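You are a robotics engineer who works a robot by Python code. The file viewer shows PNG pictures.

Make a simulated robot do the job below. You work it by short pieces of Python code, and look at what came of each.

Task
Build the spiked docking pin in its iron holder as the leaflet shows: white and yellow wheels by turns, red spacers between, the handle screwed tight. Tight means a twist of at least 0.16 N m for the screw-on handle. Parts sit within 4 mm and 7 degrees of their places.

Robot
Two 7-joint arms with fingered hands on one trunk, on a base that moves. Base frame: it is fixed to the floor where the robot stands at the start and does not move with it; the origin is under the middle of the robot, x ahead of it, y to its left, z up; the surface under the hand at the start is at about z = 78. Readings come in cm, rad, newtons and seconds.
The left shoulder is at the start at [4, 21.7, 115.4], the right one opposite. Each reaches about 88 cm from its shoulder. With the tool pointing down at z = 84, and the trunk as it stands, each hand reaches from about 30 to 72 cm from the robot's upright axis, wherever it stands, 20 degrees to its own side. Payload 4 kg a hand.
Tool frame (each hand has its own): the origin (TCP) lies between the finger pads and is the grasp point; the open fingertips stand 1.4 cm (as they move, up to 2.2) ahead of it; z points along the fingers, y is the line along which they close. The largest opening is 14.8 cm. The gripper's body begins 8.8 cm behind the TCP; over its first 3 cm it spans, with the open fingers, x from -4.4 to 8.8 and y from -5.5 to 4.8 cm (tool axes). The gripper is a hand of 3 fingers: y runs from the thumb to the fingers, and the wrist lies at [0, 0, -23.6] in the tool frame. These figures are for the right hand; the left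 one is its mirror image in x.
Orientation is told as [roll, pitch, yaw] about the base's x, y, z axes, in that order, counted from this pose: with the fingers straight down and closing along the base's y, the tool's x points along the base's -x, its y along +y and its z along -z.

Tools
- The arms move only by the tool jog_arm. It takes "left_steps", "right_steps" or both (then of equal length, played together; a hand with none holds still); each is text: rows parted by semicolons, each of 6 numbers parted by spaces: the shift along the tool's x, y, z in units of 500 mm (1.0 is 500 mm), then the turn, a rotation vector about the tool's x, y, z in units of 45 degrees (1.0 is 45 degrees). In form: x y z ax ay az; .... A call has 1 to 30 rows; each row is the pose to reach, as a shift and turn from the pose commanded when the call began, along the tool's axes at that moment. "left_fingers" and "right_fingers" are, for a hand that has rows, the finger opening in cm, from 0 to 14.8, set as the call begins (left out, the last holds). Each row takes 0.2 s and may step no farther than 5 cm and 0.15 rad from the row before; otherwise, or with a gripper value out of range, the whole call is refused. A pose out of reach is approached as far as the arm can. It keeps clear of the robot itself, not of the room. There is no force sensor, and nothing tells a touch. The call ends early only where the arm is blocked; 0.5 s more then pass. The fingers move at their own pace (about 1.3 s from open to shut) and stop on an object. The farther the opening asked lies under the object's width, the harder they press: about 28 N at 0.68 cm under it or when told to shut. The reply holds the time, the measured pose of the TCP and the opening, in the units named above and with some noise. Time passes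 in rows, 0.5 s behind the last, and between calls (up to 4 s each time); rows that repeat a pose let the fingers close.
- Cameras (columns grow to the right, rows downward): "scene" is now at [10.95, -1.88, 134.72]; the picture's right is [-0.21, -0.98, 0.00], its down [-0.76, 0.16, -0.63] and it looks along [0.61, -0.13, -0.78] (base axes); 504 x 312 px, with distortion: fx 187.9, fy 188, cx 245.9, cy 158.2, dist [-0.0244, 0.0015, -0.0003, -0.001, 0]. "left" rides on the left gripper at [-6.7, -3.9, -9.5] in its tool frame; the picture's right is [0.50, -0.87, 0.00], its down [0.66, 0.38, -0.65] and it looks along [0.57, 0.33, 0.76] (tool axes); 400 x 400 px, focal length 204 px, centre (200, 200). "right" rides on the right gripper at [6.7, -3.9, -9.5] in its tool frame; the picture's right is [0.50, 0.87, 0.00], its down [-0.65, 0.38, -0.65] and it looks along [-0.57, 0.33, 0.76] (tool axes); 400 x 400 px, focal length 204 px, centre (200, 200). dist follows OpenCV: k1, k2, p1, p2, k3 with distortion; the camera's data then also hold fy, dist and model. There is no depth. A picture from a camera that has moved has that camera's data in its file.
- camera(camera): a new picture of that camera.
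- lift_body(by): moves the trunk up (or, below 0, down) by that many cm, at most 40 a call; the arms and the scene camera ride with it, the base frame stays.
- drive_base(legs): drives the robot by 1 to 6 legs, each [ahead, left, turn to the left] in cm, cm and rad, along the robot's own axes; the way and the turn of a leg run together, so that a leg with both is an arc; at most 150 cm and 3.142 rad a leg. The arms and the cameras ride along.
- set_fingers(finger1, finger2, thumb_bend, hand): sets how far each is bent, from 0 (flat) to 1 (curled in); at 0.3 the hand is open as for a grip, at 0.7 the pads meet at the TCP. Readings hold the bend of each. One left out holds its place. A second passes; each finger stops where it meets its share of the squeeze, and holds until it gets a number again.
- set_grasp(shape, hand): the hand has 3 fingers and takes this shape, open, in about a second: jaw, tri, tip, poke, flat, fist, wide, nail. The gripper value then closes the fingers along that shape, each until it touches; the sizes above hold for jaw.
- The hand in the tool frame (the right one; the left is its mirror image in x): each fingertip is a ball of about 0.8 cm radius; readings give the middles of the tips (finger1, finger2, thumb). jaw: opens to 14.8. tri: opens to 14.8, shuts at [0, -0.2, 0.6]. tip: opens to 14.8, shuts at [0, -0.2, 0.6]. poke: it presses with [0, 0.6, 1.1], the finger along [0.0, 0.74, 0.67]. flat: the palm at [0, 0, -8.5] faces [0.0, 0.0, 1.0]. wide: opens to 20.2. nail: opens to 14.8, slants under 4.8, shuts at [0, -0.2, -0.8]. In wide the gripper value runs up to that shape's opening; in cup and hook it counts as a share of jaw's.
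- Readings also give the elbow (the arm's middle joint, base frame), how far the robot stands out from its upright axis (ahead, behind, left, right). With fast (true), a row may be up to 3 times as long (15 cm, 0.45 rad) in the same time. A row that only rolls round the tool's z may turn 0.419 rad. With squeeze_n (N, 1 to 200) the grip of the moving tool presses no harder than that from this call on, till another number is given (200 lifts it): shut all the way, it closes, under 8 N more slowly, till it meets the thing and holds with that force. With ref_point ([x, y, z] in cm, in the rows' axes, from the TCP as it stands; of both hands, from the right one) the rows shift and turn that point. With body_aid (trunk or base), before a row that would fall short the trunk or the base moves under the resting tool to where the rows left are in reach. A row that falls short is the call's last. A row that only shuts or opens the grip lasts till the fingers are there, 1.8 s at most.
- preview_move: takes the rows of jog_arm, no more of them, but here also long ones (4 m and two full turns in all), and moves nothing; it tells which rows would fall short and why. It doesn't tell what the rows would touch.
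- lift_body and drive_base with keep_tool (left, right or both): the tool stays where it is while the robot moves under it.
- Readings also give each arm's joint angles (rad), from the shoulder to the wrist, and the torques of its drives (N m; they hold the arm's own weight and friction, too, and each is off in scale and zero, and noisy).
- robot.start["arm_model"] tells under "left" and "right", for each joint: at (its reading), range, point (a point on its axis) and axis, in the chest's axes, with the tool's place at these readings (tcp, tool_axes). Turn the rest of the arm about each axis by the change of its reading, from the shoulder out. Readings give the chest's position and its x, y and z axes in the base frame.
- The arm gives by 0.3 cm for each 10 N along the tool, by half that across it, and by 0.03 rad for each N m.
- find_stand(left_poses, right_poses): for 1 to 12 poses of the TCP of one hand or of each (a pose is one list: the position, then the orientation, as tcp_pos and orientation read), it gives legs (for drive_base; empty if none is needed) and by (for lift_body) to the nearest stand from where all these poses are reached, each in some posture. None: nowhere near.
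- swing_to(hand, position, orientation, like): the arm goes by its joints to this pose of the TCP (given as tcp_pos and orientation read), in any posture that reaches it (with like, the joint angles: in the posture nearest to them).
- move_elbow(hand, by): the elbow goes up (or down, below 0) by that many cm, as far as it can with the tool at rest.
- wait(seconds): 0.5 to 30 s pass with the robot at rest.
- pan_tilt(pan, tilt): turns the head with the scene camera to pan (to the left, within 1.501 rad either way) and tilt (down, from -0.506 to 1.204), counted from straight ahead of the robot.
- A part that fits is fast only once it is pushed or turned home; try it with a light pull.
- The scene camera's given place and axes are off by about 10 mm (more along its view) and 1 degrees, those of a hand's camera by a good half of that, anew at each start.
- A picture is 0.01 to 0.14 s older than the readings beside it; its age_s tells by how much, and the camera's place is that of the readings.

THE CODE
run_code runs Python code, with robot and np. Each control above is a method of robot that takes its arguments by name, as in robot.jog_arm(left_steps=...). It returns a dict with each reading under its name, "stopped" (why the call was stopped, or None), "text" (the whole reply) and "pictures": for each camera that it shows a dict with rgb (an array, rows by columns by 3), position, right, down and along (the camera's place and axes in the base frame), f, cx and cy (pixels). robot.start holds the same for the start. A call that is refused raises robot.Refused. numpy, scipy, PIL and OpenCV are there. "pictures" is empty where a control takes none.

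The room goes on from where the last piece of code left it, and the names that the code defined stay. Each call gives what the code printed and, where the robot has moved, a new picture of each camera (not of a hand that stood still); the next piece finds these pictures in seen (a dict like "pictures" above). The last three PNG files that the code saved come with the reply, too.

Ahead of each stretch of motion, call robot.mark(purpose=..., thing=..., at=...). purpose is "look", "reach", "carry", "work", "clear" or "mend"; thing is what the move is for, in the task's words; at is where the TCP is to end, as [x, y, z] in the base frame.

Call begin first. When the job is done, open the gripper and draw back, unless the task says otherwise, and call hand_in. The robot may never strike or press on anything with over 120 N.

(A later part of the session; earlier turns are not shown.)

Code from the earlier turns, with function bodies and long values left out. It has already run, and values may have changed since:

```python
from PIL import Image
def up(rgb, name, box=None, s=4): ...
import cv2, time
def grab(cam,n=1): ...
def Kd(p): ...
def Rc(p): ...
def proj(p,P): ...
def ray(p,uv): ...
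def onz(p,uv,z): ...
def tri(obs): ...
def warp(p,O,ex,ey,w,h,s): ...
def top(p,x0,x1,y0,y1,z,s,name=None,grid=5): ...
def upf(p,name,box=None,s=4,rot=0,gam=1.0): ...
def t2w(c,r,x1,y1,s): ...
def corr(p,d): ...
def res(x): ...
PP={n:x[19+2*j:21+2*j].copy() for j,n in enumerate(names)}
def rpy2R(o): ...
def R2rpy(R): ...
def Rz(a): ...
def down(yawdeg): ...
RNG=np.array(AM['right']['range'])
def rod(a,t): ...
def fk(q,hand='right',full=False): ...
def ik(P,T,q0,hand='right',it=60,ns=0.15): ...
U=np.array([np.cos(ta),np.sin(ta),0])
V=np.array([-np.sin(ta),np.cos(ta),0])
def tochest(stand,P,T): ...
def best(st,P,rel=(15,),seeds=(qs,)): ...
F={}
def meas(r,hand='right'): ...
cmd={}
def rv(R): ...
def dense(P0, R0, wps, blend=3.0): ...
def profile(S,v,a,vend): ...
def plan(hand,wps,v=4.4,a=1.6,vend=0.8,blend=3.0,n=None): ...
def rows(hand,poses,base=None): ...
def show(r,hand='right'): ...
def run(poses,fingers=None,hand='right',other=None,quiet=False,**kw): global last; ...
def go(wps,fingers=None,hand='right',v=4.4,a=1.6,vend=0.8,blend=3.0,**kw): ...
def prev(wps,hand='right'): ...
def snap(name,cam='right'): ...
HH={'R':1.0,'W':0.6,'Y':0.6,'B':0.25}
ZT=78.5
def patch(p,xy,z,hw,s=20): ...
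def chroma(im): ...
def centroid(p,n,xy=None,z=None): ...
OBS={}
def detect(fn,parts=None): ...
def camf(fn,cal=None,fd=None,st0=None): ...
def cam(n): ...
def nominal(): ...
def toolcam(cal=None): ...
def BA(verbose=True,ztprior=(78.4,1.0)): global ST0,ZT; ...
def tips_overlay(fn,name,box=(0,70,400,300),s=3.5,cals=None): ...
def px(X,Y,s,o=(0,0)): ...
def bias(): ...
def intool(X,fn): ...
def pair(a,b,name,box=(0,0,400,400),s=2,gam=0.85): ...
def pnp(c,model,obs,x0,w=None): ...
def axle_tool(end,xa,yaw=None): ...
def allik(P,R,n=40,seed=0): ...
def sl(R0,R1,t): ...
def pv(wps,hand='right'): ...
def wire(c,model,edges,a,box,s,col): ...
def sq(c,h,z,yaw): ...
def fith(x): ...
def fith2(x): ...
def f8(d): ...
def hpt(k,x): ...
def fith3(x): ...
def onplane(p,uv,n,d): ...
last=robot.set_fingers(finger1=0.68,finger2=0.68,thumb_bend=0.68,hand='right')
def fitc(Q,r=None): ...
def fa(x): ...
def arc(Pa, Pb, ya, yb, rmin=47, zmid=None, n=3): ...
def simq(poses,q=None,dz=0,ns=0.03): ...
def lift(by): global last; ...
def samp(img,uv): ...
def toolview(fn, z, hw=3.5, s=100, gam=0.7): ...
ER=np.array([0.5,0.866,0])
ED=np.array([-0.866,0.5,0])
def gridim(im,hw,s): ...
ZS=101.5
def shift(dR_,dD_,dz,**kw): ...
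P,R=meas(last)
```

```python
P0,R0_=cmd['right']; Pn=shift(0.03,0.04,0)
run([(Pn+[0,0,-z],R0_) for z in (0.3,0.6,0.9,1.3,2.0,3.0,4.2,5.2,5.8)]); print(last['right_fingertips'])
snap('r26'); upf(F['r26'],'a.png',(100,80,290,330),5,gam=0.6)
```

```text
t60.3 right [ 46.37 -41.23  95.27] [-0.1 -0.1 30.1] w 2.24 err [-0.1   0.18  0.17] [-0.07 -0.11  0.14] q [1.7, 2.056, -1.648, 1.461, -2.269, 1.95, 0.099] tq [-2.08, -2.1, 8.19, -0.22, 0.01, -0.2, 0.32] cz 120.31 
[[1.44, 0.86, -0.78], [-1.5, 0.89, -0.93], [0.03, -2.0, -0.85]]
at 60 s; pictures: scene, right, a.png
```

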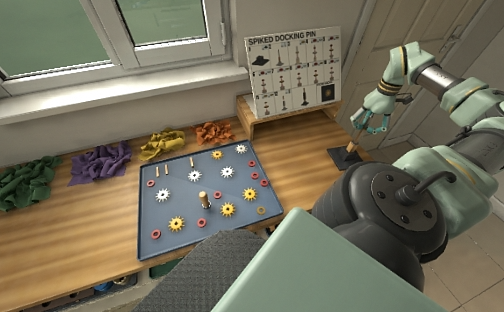

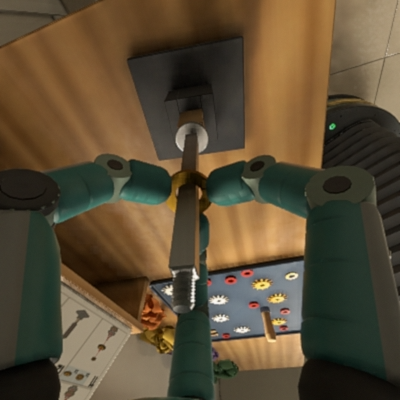

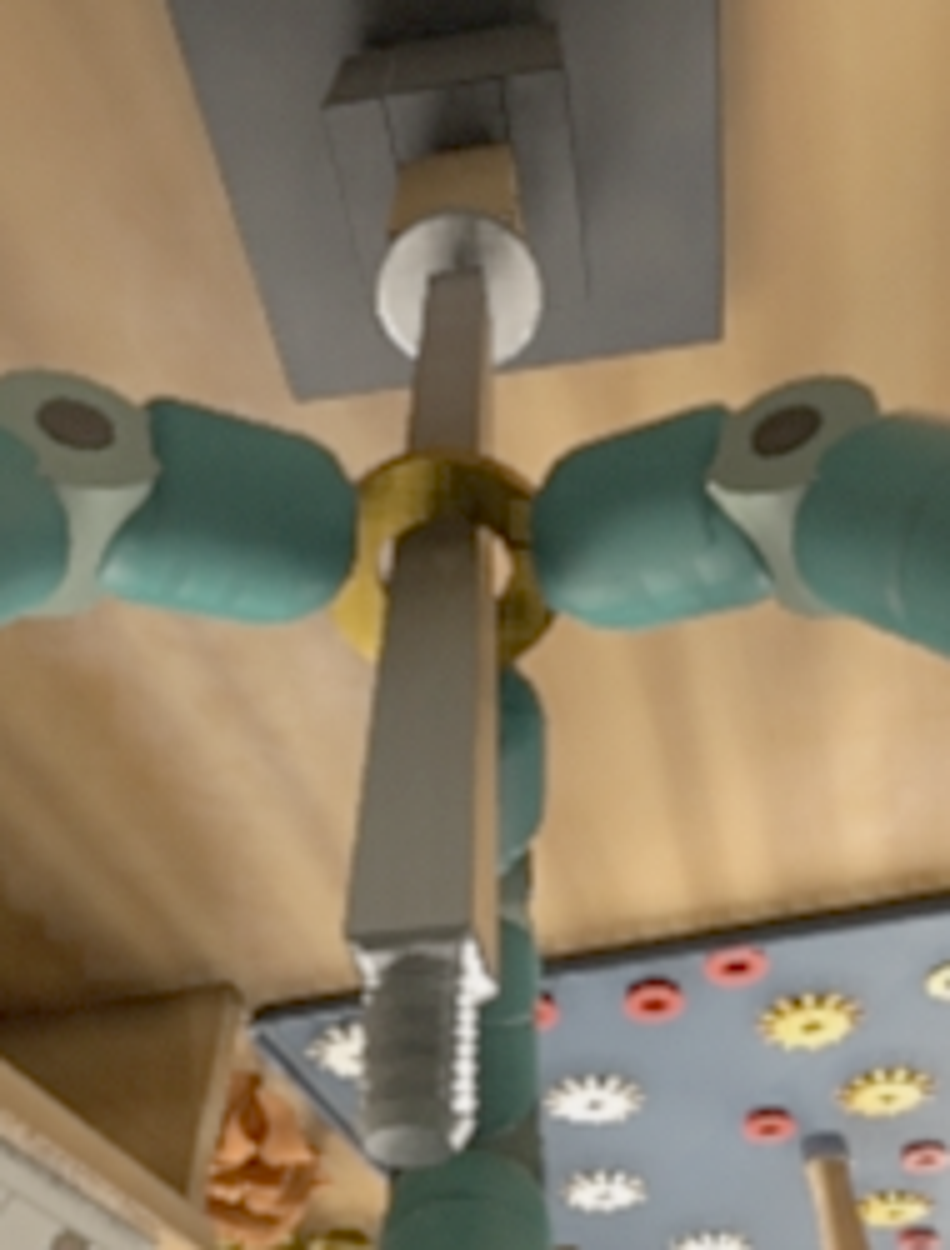

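```python
robot.mark(purpose='clear',thing='washer',at=[46.4,-41.3,105])
last=robot.set_grasp(shape='jaw',hand='right'); show(last)
snap('r27'); upf(F['r27'],'a.png',(100,80,290,330),4,gam=0.6)
HH.update({'R':0.9,'W':0.7,'Y':0.7,'B':0.2})
def spikephase(p,n,xy=None,z=None):
    xy=PP[n] if xy is None else xy; z=ZT+0.35 if z is None else z
    an=np.arange(360)*np.pi/180; rr=np.linspace(2.15,2.55,5)[:,None]
    Pq=np.stack([xy[0]+rr*np.cos(an),xy[1]+rr*np.sin(an),np.full((5,360),z)],-1)
    c=chroma(samp(np.float32(p['rgb']),proj(p,Pq))).mean(0); h=(c*np.exp(12j*an)).mean()
    return np.degrees(np.angle(h))/12,abs(h)
ims=[]
for f,n in [('r1','W4'),('r1','W3'),('r2','W2'),('r2','W1'),('r1','Y4'),('r1','Y2'),('r14','Y1'),('r0','Y3')]:
    p=cam(f); ph,amp=spikephase(p,n); print(n,f,round(ph,1),round(amp,3),[ (g,round(spikephase(cam(g),n)[0],1)) for g in ('r0','r1','r2','l0') if (g,n) in OBS])
    im=np.uint8(patch(p,PP[n],ZT+0.7,3.2,50)).copy(); c=160
    for k in range(12):
        a=np.radians(ph+30*k); cv2.line(im,(int(c-50*np.sin(a)),int(c-50*np.cos(a))),(int(c-90*np.sin(a)),int(c-90*np.cos(a))),(255,0,0) if k==0 else (0,0,255),1,cv2.LINE_AA)
    cv2.putText(im,n,(5,20),0,0.7,(0,255,0),1); ims.append(im)
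Image.fromarray(np.vstack([np.hstack(ims[:4]),np.hstack(ims[4:])])).save('b.png')
```

```text
t61.2 right [ 46.41 -41.34  95.36] [-0.1 -0.1 30.1] w 14.25 err [-0.06  0.07  0.26] [-0.07 -0.11  0.14] q [1.698, 2.056, -1.646, 1.457, -2.269, 1.95, 0.096] tq [-3.4, -2.79, 8.85, 0.01, 0.05, -0.21, 0.26] cz 120.31 
W4 r1 -0.2 0.017 [('r0', np.float64(13.9)), ('r1', np.float64(-0.2))]
W3 r1 7.2 0.018 [('r0', np.float64(-9.9)), ('r1', np.float64(7.2))]
W2 r2 7.4 0.033 [('r0', np.float64(-8.3)), ('r1', np.float64(7.2)), ('r2', np.float64(7.4))]
W1 r2 -14.6 0.007 [('r1', np.float64(-12.8)), ('r2', np.float64(-14.6))]
Y4 r1 -8.9 0.056 [('r0', np.float64(5.6)), ('r1', np.float64(-8.9))]
Y2 r1 -8.3 0.095 [('r1', np.float64(-8.3))]
Y1 r14 14.1 0.171 [('r1', np.float64(13.3)), ('l0', np.float64(14.1))]
Y3 r0 -0.5 0.01 [('r0', np.float64(-0.5))]
at 61 s; pictures: scene, right, a.png, b.png
```

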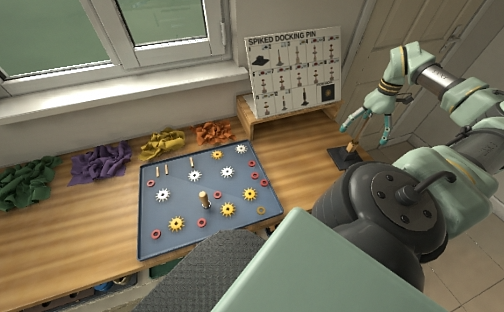

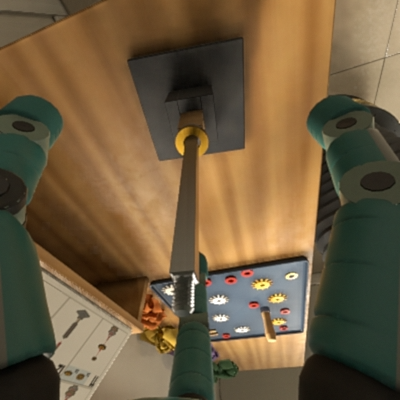

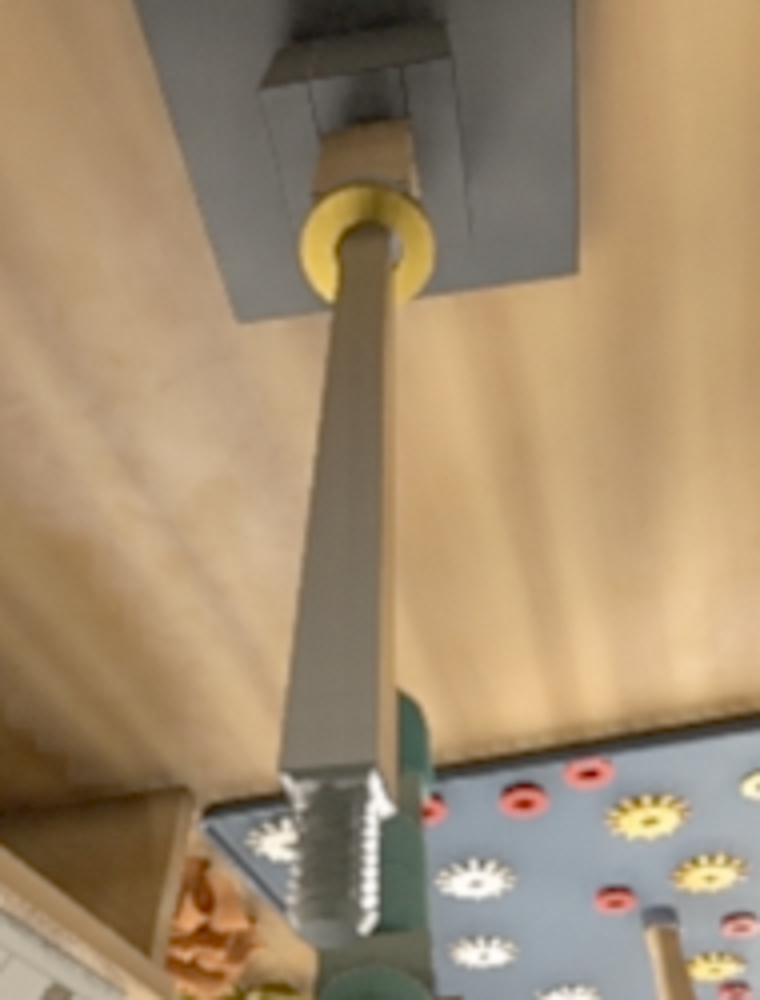

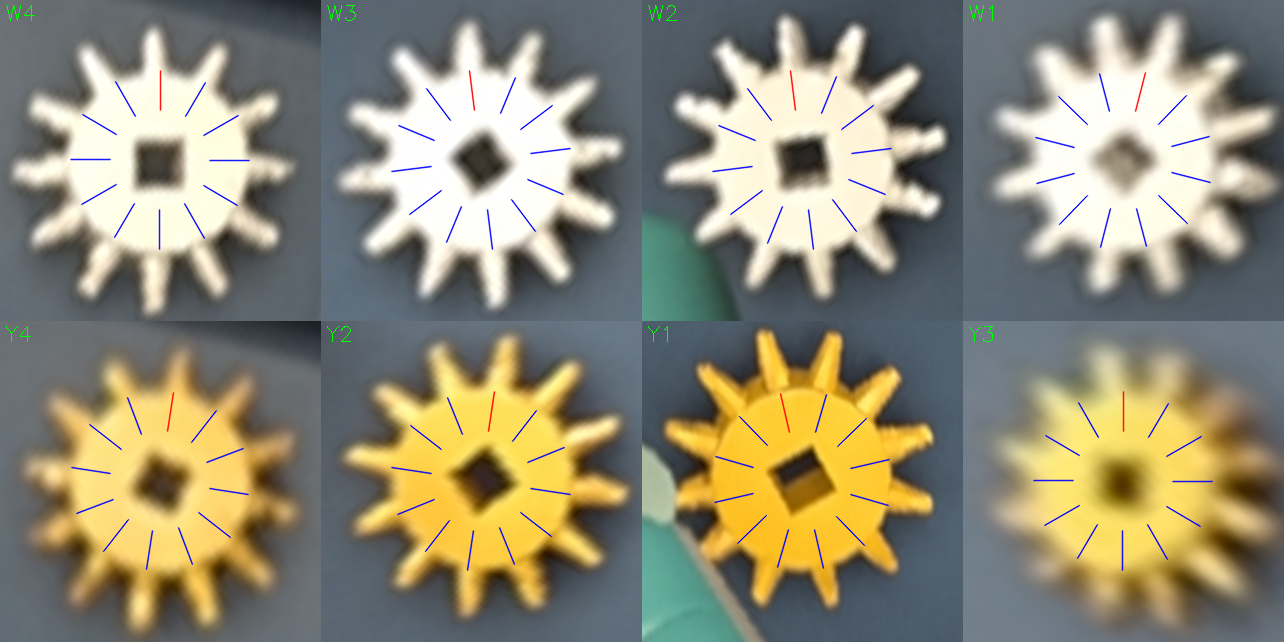

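```python
HOLE={'W4':-0.2,'W2':7.4,'W3':37.2,'W1':46.0,'Y1':29.1,'Y2':36.7,'Y4':66.1,'Y3':3.0}
from math import comb
def yawof(R): return np.degrees(R2rpy(R)[2])
def bez(C,n=24):
    C=np.array(C,float); k=len(C)-1; t=np.linspace(0,1,n+1)[:,None]
    return sum(comb(k,i)*t**i*(1-t)**(k-i)*C[i] for i in range(k+1))
def curve(Pts,y0,y1):
    s=np.r_[0,np.cumsum(np.linalg.norm(np.diff(Pts,axis=0),axis=1))]; s/=s[-1]; e=s*s*(3-2*s)*0.5+0.5*s
    return [(p,down(y0+(y1-y0)*t)) for p,t in zip(Pts,e)]
SH=np.array([24.9,6.5])
def midctl(Pt):
    f=np.clip((Pt[1]+5)/35,0,1)
    return np.array([56+12*f,-24+4*f,106.])
def path_to_tray(Ph,yaw,zc=103.6):
    P0,R0=cmd['right']; y0=yawof(R0); A=np.r_[P0[:2],max(zc,P0[2])]; Ph=np.array(Ph,float)
    pts=bez([A,A+[0,0,6],midctl(Ph),Ph+[0,0,14]-4*V,Ph])
    return [(A,R0)]*int(P0[2]<zc)+curve(pts,y0,yaw)[1:]
def path_to_axle(Pe,yaw,zlift=2.5):
    P0,R0=cmd['right']; y0=yawof(R0); A=P0+[0,0,zlift]; Pe=np.array(Pe,float)
    pts=bez([A,A+[0,0,16]-2*V,midctl(A)+[0,0,1],Pe+[1.5,3,3],Pe])
    return [(A,R0)]+curve(pts,y0,yaw)[1:]
def check(w,q=None,**kw):
    ps=plan('right',w,**kw); o=simq(ps,q=q,ns=0.01); Pz=np.array([p for p,_ in ps]); Q=np.array([a[0] for a in o])
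    m=np.minimum(Q-RNG[:,0],RNG[:,1]-Q).min(0)
    near=Pz[:,:2]@V[:2]<12; hd=np.linalg.norm(Pz[:,:2]-[57.9,18.2],axis=1)<9
    print('rows',len(ps),'margins',np.round(m,2),'err',round(max(a[1] for a in o),2),'umax',np.round((Pz[near]@U).max(),1),'z near handle',np.round(Pz[hd,2].min(),1) if hd.any() else None,'qend',np.round(Q[-1],2),pv(w)[1][-120:])
w=path_to_tray(np.r_[PP['W1'],85.0],91.0); check(w)
robot.mark(purpose='reach',thing='white wheel',at=[float(PP['W1'][0]),float(PP['W1'][1]),79.8])
go(w,fingers=6.8,blend=2,vend=0.6); print(last['right_fingertips'],last['right_elbow'])
snap('r28'); detect('r28'); print(spikephase(cam('r28'),'W1')); upf(F['r28'],'a.png',(70,60,330,280),5,gam=0.8)
```

```text
rows 24 margins [1.3  0.53 0.95 0.56 0.4  0.6  2.32] err 0.0 umax 63.6 z near handle None qend [ 1.26  0.39 -1.43  1.39 -2.45  1.87  0.65] every row is in reach
t67.2 right [70.75 30.81 85.09] [ 0.1 -0.1 91. ] w 6.78 err [0.02 0.21 0.09] [ 0.11  0.12 -0.01] q [1.253, 0.407, -1.408, 1.438, -2.473, 1.895, 0.668] tq [26.48, 0.29, 7.9, 1.51, 0.07, -0.29, 0.2] cz 120.38 
[[3.59, 2.08, 0.57], [-3.63, 2.04, 0.6], [-0.04, -4.18, 0.61]] [59.96, 4.51, 110.05]
r28 W1(0.10,-0.06 r2.51) R2(0.11,-0.05 r1.66)
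(np.float64(-14.799258711069605), np.float64(0.03758250456226251))
at 67 s; pictures: scene, right, a.png
```

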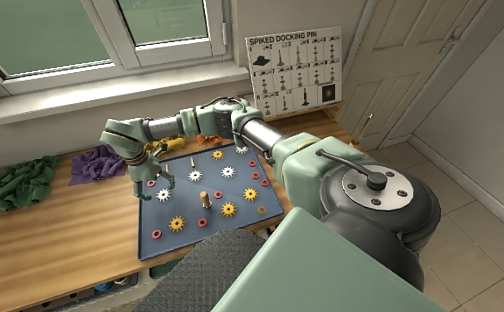

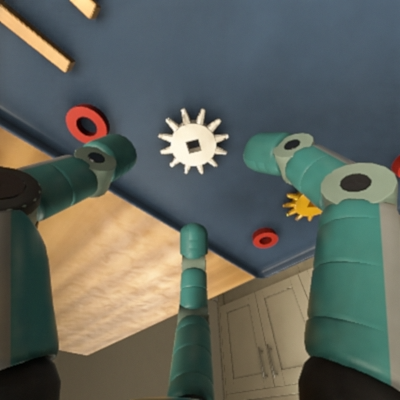

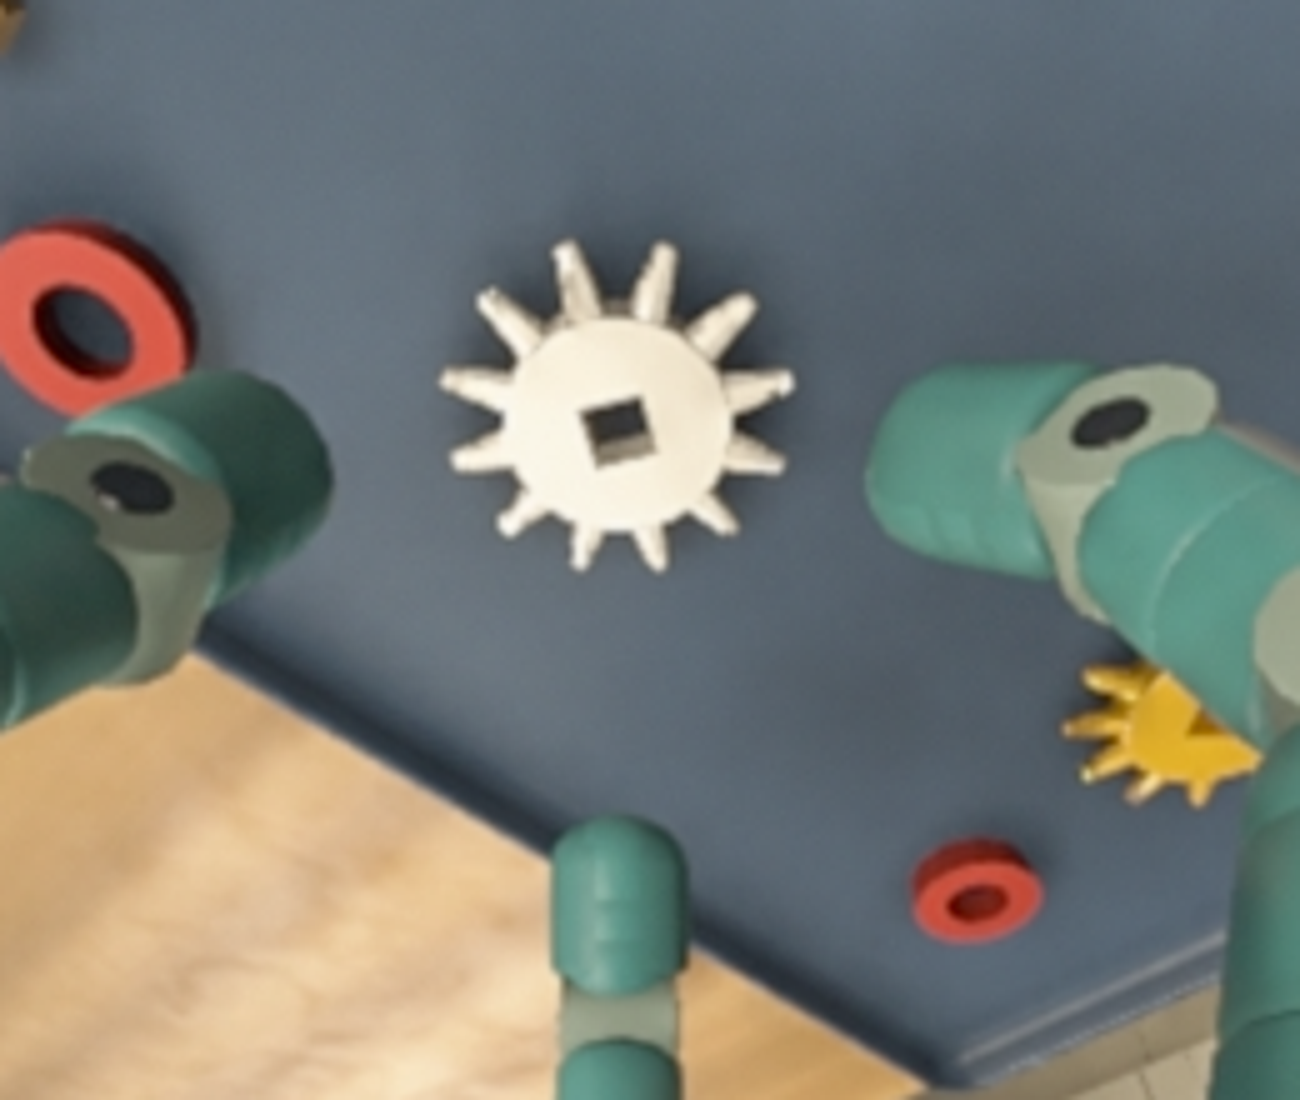

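```python
c=centroid(cam('r28'),'W1'); HOLE['W1']=45.2
b=bias(); print(b)
Pg=np.r_[c[0]+[0,-0.1],79.5]
go([(Pg,down(90.2))],v=2.0,a=0.8,vend=0.25); print(last['right_fingertips'])
snap('r29'); Image.fromarray(gridim(toolview('r29',last['right_tcp_pos'][2]-ZT-0.7,5,110),5,110)).save('a.png')
```

```text
[-0.0249019 -0.2124916 -0.09     ]
t68.8 right [70.82 30.54 79.93] [ 0.2 -0.1 90.4] w 6.84 err [-0.    0.11  0.43] [0.11 0.17 0.16] q [1.154, 0.38, -1.389, 1.351, -2.52, 1.815, 0.654] tq [23.94, -0.03, 6.02, 0.52, -0.14, -0.29, 0.3] cz 120.4 
[[3.59, 2.08, 0.57], [-3.63, 2.04, 0.6], [-0.04, -4.18, 0.61]]
at 69 s; pictures: scene, right, a.png
```

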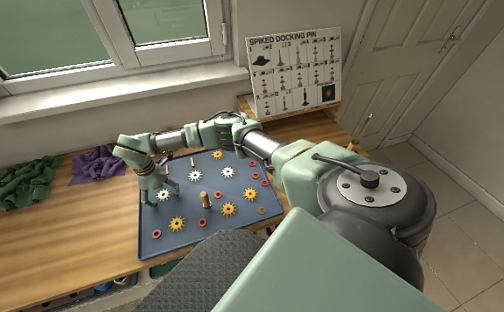

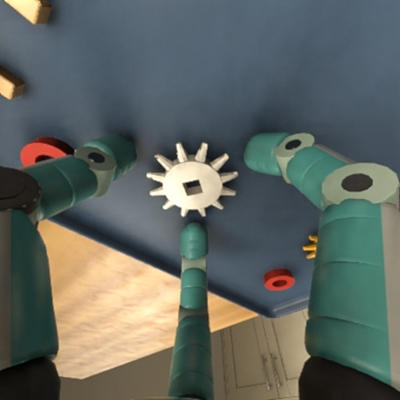

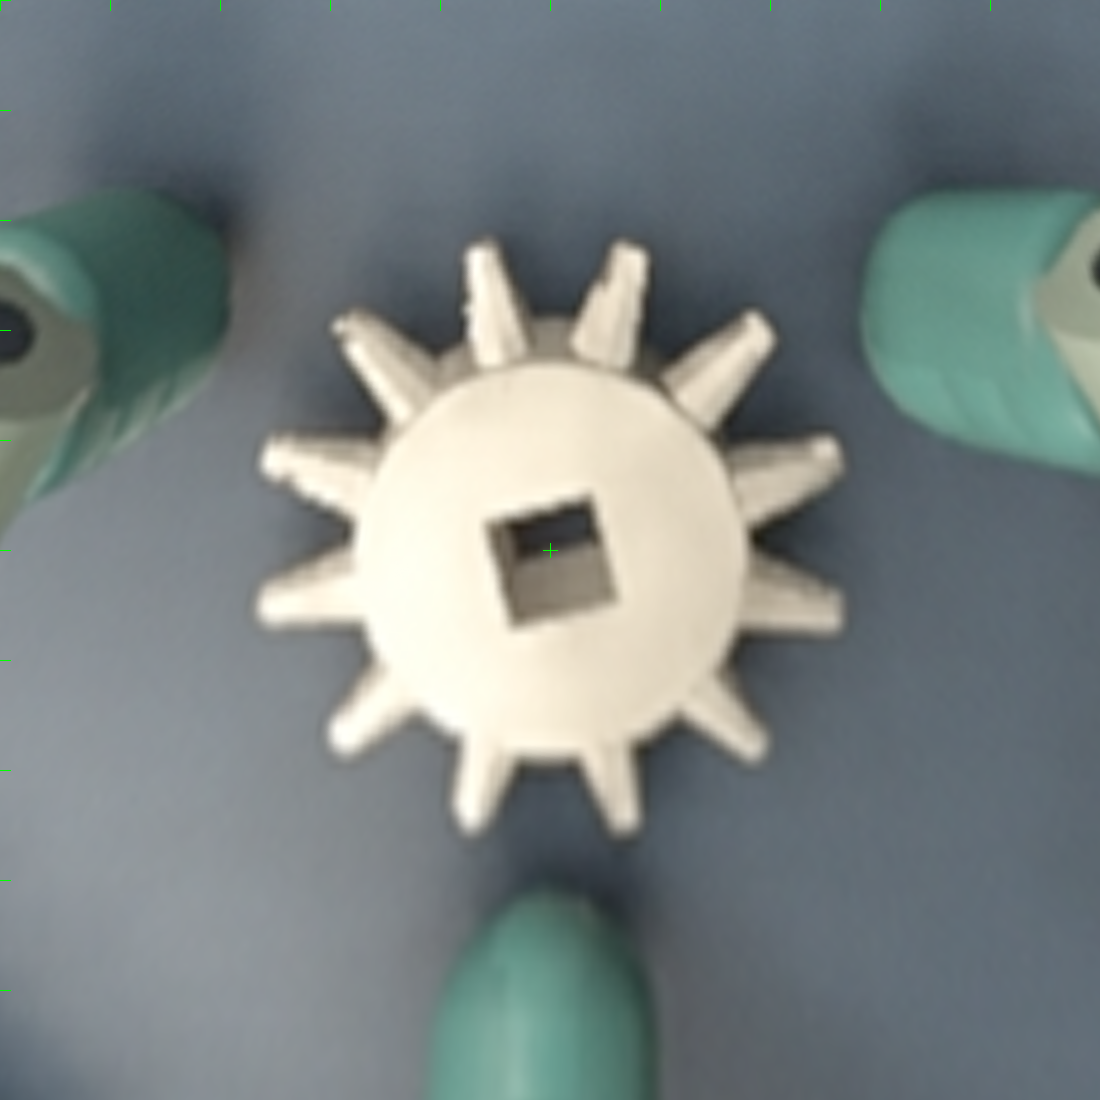

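```python
run([(cmd['right'][0]+[0,0,0.2],cmd['right'][1])],fingers=0,squeeze_n=10); print(last['right_fingertips'])
snap('r30'); zw=last['right_tcp_pos'][2]-ZT-0.7
a=gridim(toolview('r30',zw,3.5,100),3.5,100); Image.fromarray(a).save('a.png')
```

```text
t69.6 right [70.82 30.52 79.93] [ 0.2 -0.1 90.4] w 5.39 err [-0.    0.09  0.23] [0.11 0.17 0.16] q [1.154, 0.382, -1.389, 1.356, -2.522, 1.815, 0.658] tq [25.19, 0.15, 7.03, 1.84, -0.16, -0.23, 0.3] cz 120.36 
[[3.04, 1.79, 0.58], [-3.08, 1.75, 0.61], [0.04, -3.42, 0.68]]
at 70 s; pictures: scene, right, a.png
```

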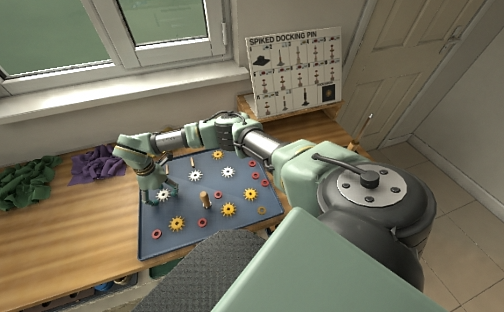

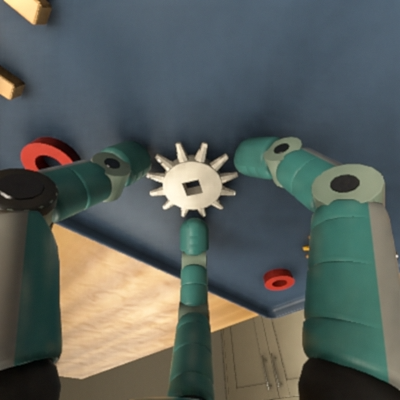

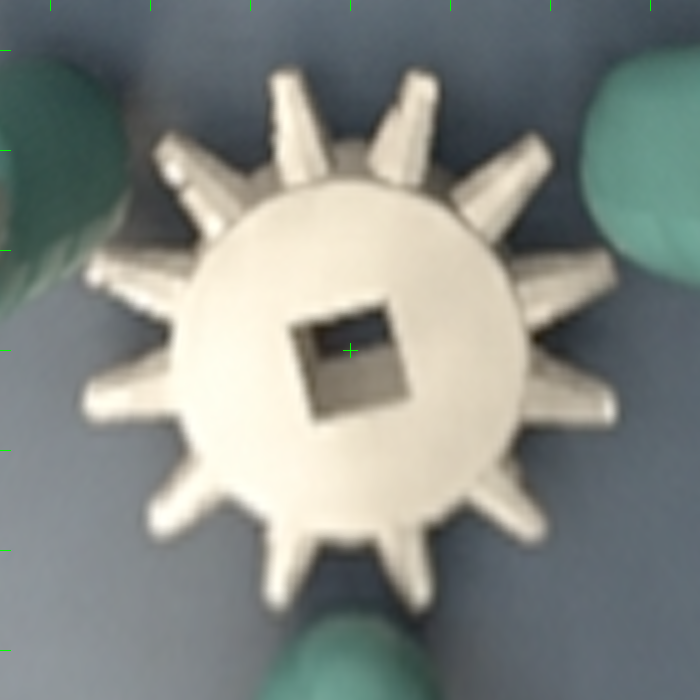

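```python
run([cmd['right']]*2); print(last['right_fingertips'])
snap('r31'); a=gridim(toolview('r31',zw,3.5,100),3.5,100); Image.fromarray(a).save('a.png')
```

```text
t70.6 right [70.95 30.59 80.24] [-0.1 -0.2 90.5] w 3.29 err [0.13 0.16 0.54] [ 0.17 -0.06  0.27] q [1.155, 0.384, -1.389, 1.36, -2.524, 1.817, 0.66] tq [23.73, 0.6, 6.43, 1.81, 0.31, -0.08, 0.28] cz 120.37 
[[2.69, 1.7, 0.63], [-2.32, 1.52, 0.66], [-0.07, -2.28, 0.8]]
at 71 s; pictures: scene, right, a.png
```

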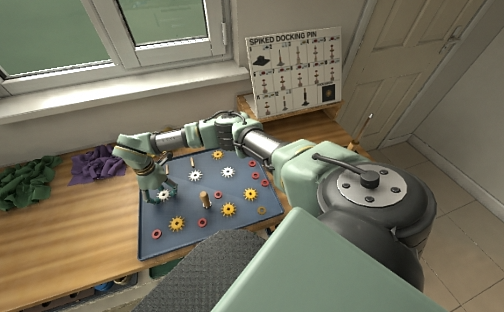

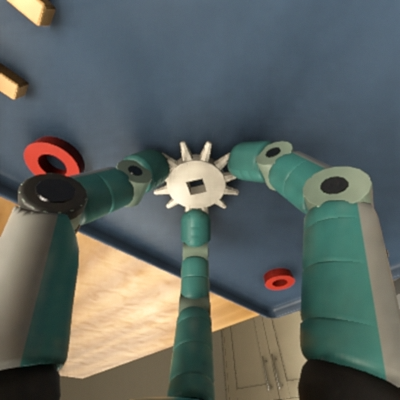

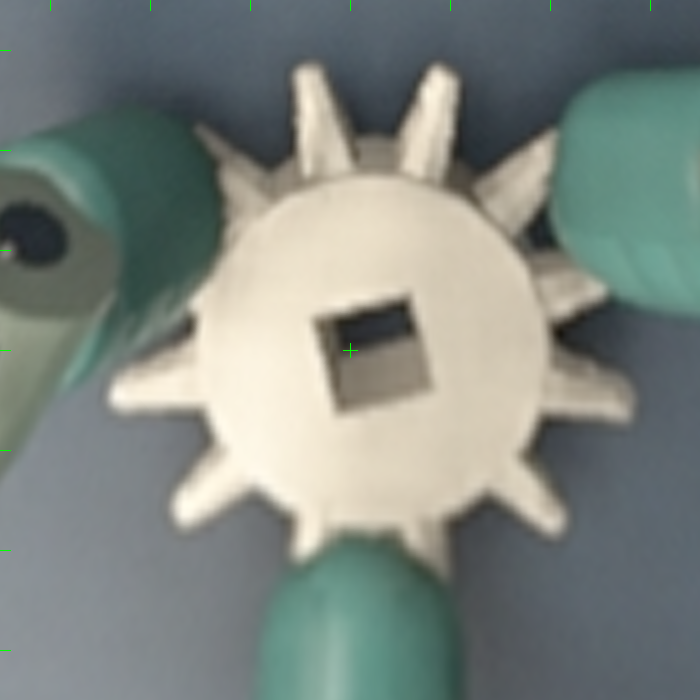

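```python
robot.mark(purpose='mend',thing='white wheel',at=[70.8,30.4,78.5])
P0,R0_=cmd['right']
run([(P0+[0,0,z],R0_) for z in (0.2,0.4,1.0,1.8,2.2)],fingers=6.5)
last=robot.set_grasp(shape='nail',hand='right'); show(last)
snap('r32'); c=centroid(cam('r32'),'W1'); print(c,PP['W1'],spikephase(cam('r32'),'W1',c[0])); upf(F['r32'],'a.png',(70,60,330,280),4,gam=0.8)
```

```text
t72.0 right [70.73 30.47 82.13] [ 0.1 -0.2 90.4] w 6.56 err [-0.09  0.04  0.23] [0.17 0.12 0.21] q [1.19, 0.396, -1.393, 1.395, -2.51, 1.854, 0.663] tq [27.86, 0.28, 7.47, 2.26, 0.13, -0.07, 0.27] cz 120.36 
t72.9 right [70.74 30.46 82.13] [ 0.1 -0.2 90.4] w 13.99 err [-0.08  0.03  0.23] [0.17 0.12 0.21] q [1.19, 0.396, -1.393, 1.395, -2.508, 1.854, 0.661] tq [26.53, -0.07, 7.78, 2.14, 0.1, -0.23, 0.29] cz 120.36 
(array([70.48867177, 30.62400461]), np.float64(78.53500820866863), np.float64(2.5108021220060284)) [70.7250981 30.5975084] (np.float64(14.543012466263166), np.float64(0.046630091988953015))
at 73 s; pictures: scene, right, a.png
```

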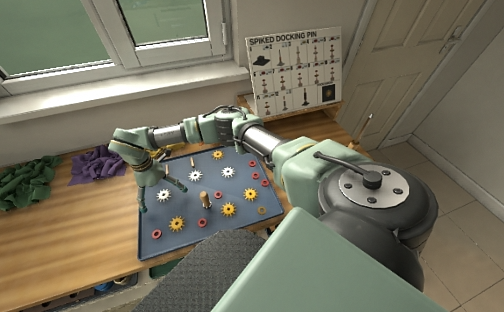

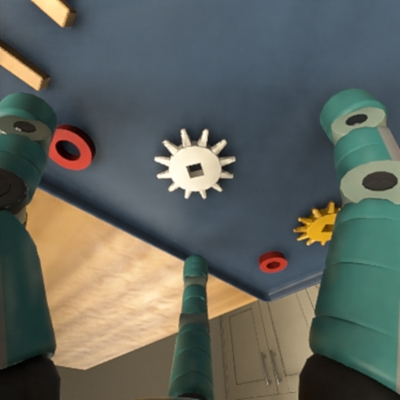

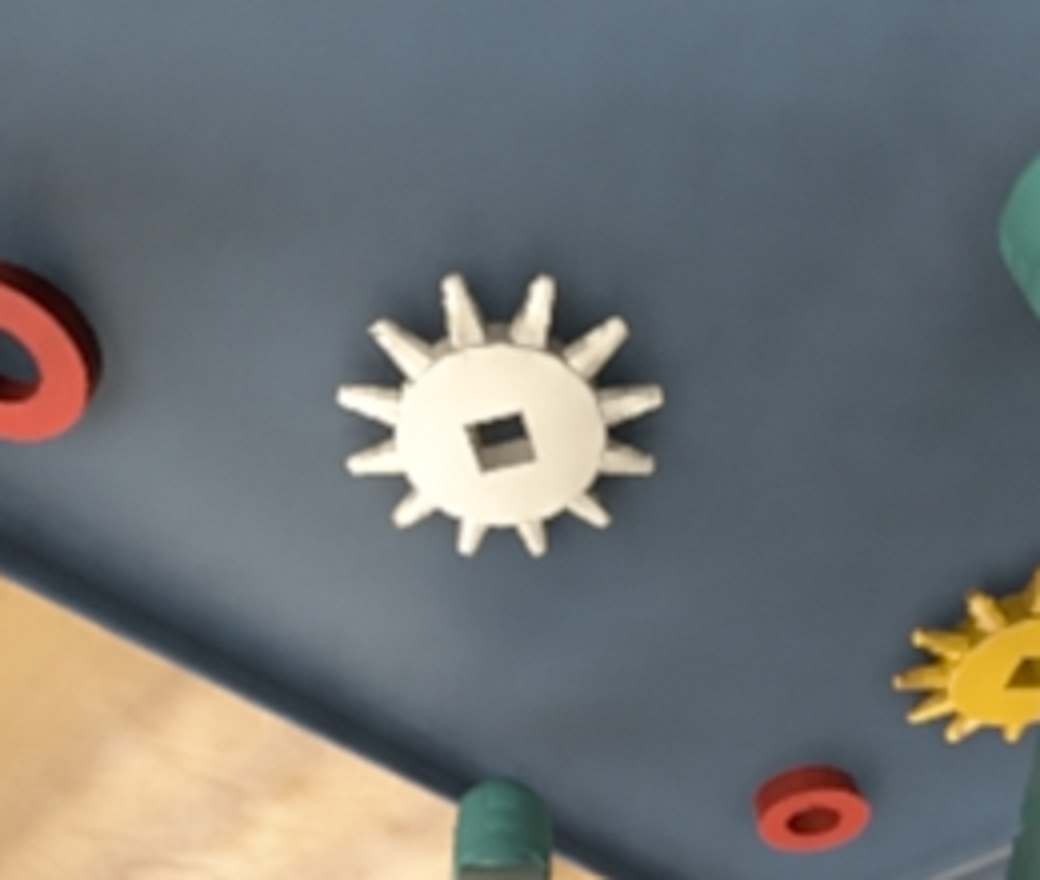

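```python
HOLE['W1']=44.6
Pg=np.r_[c[0]+[0.05,-0.06],78.5]; Rg=down(HOLE['W1']+45-0.15)
run([(Pg+[0,0,z],Rg) for z in (3.2,2.9,2.5,2.0,1.4,0.9,0.5,0.2,0)],fingers=5.2); print(last['right_fingertips'])
snap('r33'); Image.fromarray(gridim(toolview('r33',last['right_tcp_pos'][2]-ZT-0.7,5,100),5,100)).save('a.png')
```

```text
t75.4 right [70.62 30.58 78.91] [-0.1  0.  89.3] w 4.58 err [0.08 0.02 0.41] [-0.   -0.06 -0.18] q [1.134, 0.374, -1.395, 1.344, -2.531, 1.791, 0.686] tq [24.91, -0.52, 6.67, 1.59, 0.2, -0.18, 0.25] cz 120.36 
[[2.6, 1.49, -0.72], [-2.59, 1.51, -0.72], [0.01, -3.18, -0.47]]
at 75 s; pictures: scene, right, a.png
```

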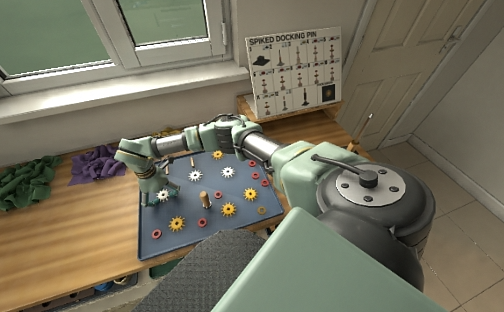

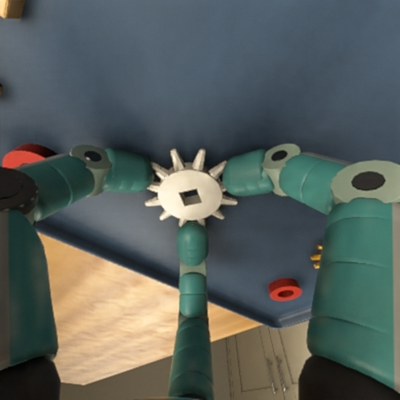

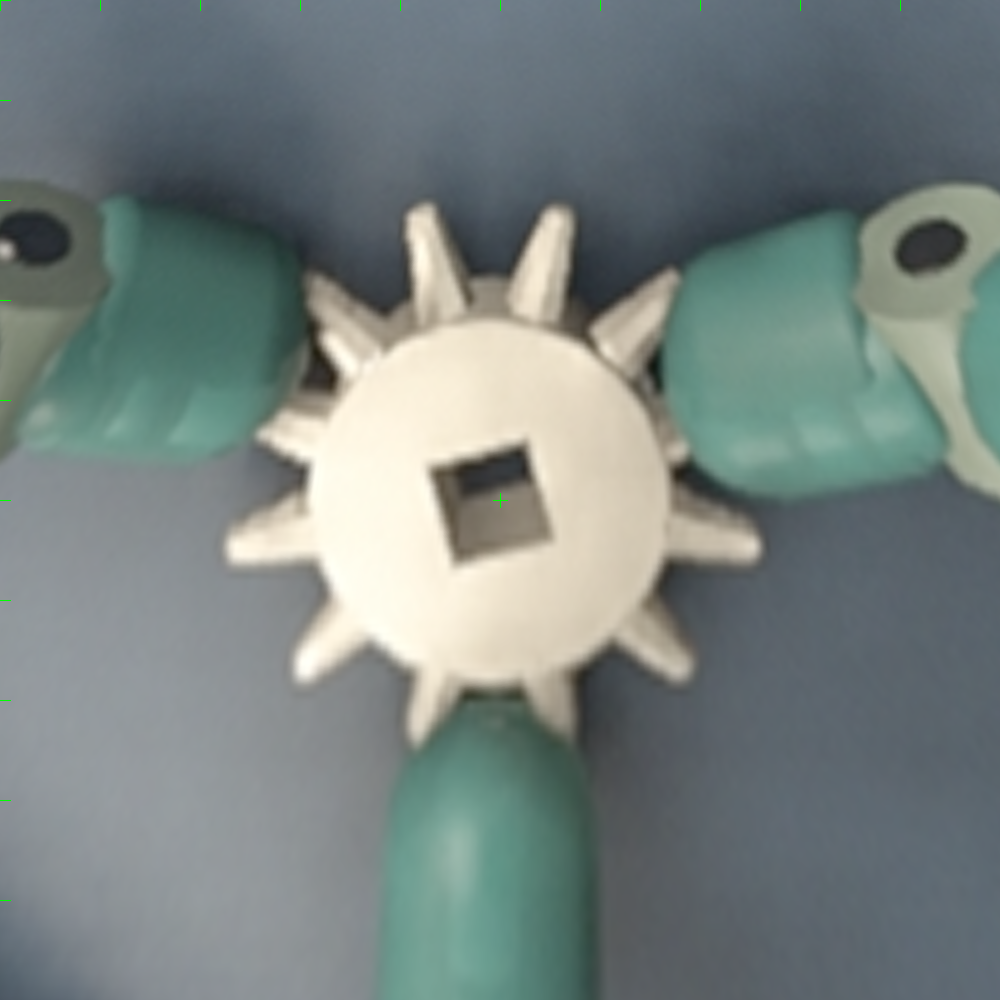

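```python
robot.mark(purpose='reach',thing='white wheel',at=[70.6,30.6,78.7])
run([cmd['right']],fingers=0,squeeze_n=5); print(last['right_fingertips'])
snap('r34'); Image.fromarray(gridim(toolview('r34',last['right_tcp_pos'][2]-ZT-0.7,5,100),5,100)).save('a.png')
```

```text
t76.4 right [70.63 30.57 78.95] [ 0.1  0.1 89.5] w 3.58 err [0.09 0.01 0.45] [-0.06  0.12  0.05] q [1.134, 0.374, -1.393, 1.342, -2.529, 1.794, 0.684] tq [23.49, -0.01, 6.34, 1.85, 0.33, -0.03, 0.24] cz 120.37 
[[2.29, 1.39, -0.67], [-2.32, 1.39, -0.7], [-0.03, -2.64, -0.74]]
at 76 s; pictures: scene, right, a.png
```

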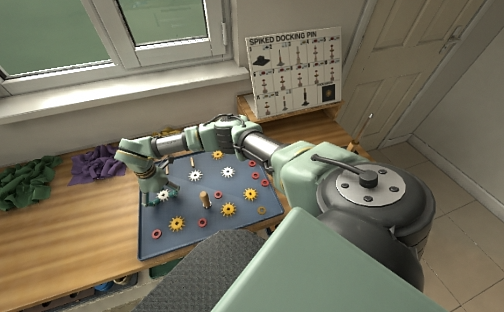

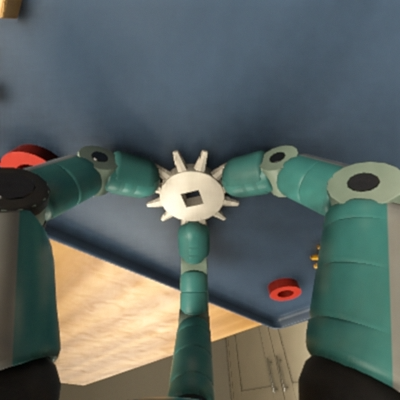

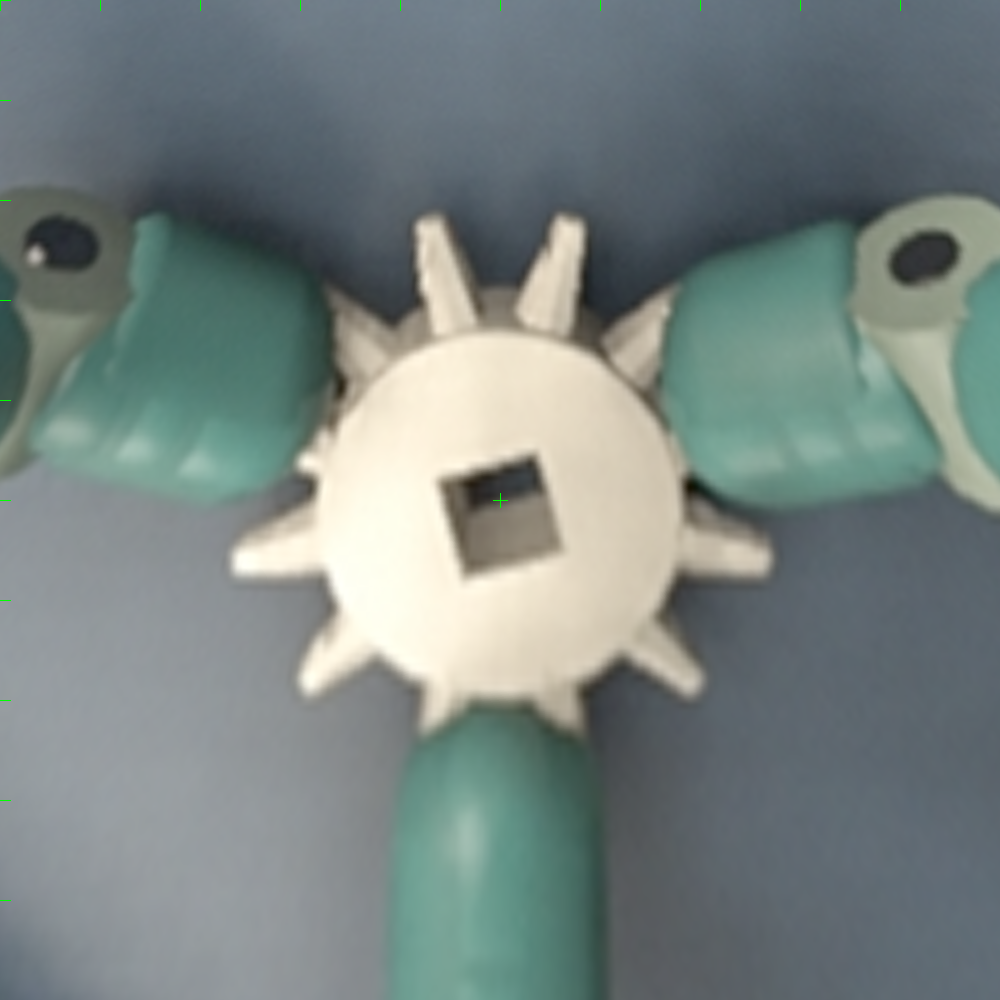

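```python
robot.mark(purpose='mend',thing='white wheel',at=[70.6,30.6,79.1])
P0,R0_=cmd['right']
run([(P0+[0,0,z],R0_) for z in (0.5,1.0)],fingers=5.9); print(last['right_fingertips'])
snap('r35'); Image.fromarray(gridim(toolview('r35',last['right_tcp_pos'][2]-ZT-0.7,5,100),5,100)).save('a.png')
upf(F['r35'],'b.png',(70,120,300,280),5.5,gam=0.8)
```

```text
t77.4 right [70.48 30.61 79.64] [ 0.1  0.1 89.5] w 5.95 err [-0.06  0.05  0.14] [-0.06  0.12  0.05] q [1.15, 0.379, -1.396, 1.361, -2.522, 1.812, 0.688] tq [27.99, 0.01, 7.41, 2.44, 0.06, -0.12, 0.24] cz 120.36 
[[3.23, 1.93, -0.03], [-3.33, 1.97, -0.06], [-0.03, -3.66, -0.24]]
at 77 s; pictures: scene, right, a.png, b.png
```

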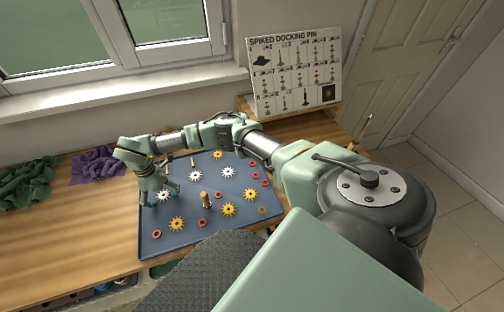

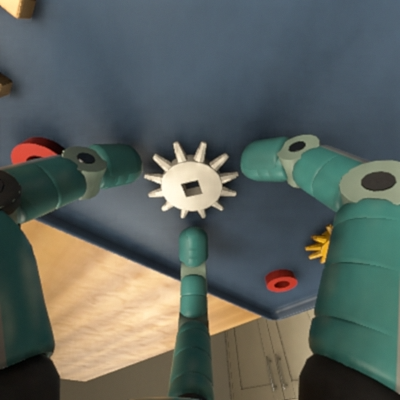

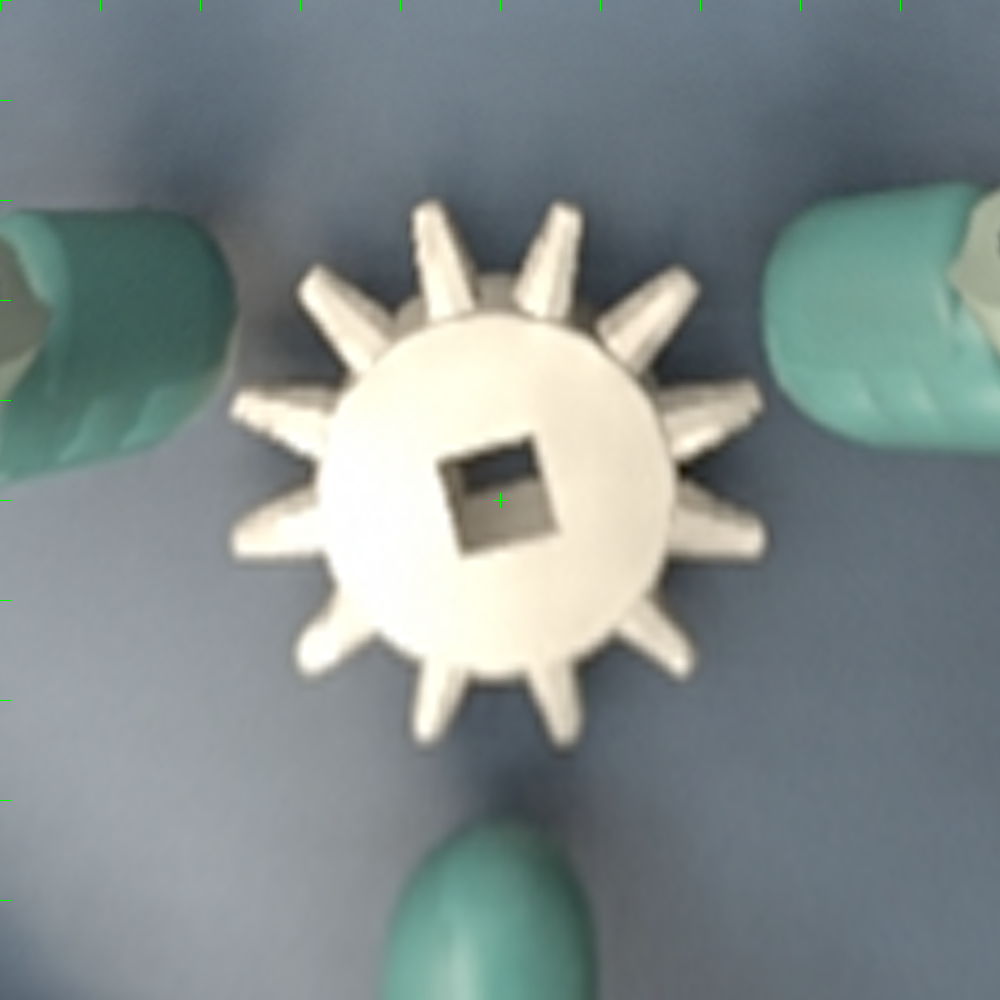

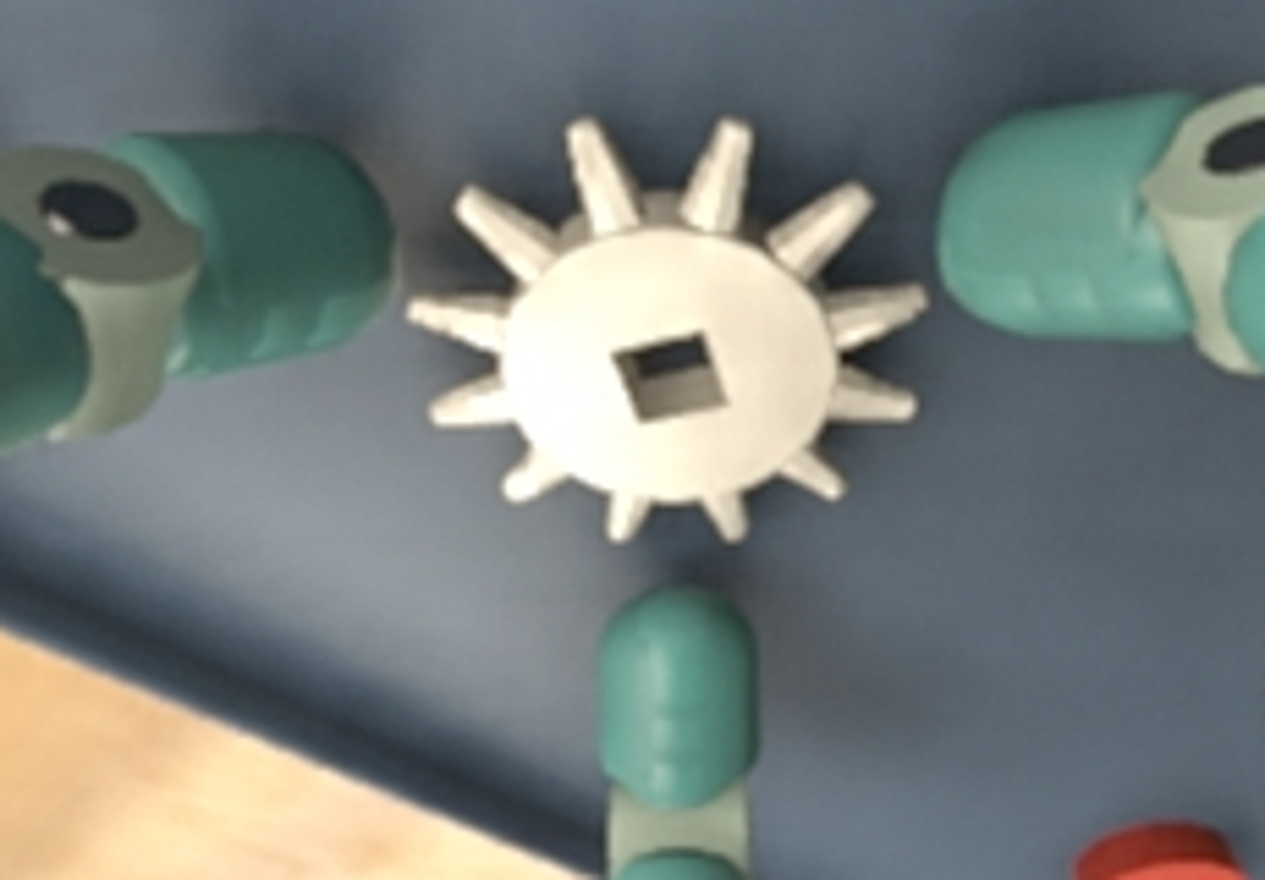

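```python
P0,R0_=cmd['right']; Pq=shift(-0.02,-0.05,0)
run([(np.r_[Pq[:2],z],R0_) for z in (79.2,78.95,78.75)]); print(last['right_fingertips'])
snap('r36'); Image.fromarray(gridim(toolview('r36',last['right_tcp_pos'][2]-ZT-0.7,5,100),5,100)).save('a.png')
```

```text
t78.5 right [70.79 30.59 79.21] [-0.1 -0.1 89.3] w 5.88 err [0.21 0.06 0.46] [ 0.06 -0.12 -0.13] q [1.141, 0.375, -1.395, 1.346, -2.524, 1.796, 0.684] tq [23.05, -0.76, 5.22, 1.54, 0.14, -0.34, 0.36] cz 120.41 
[[3.29, 1.91, -0.2], [-3.19, 1.87, -0.14], [-0.03, -3.66, -0.24]]
at 78 s; pictures: scene, right, a.png
```

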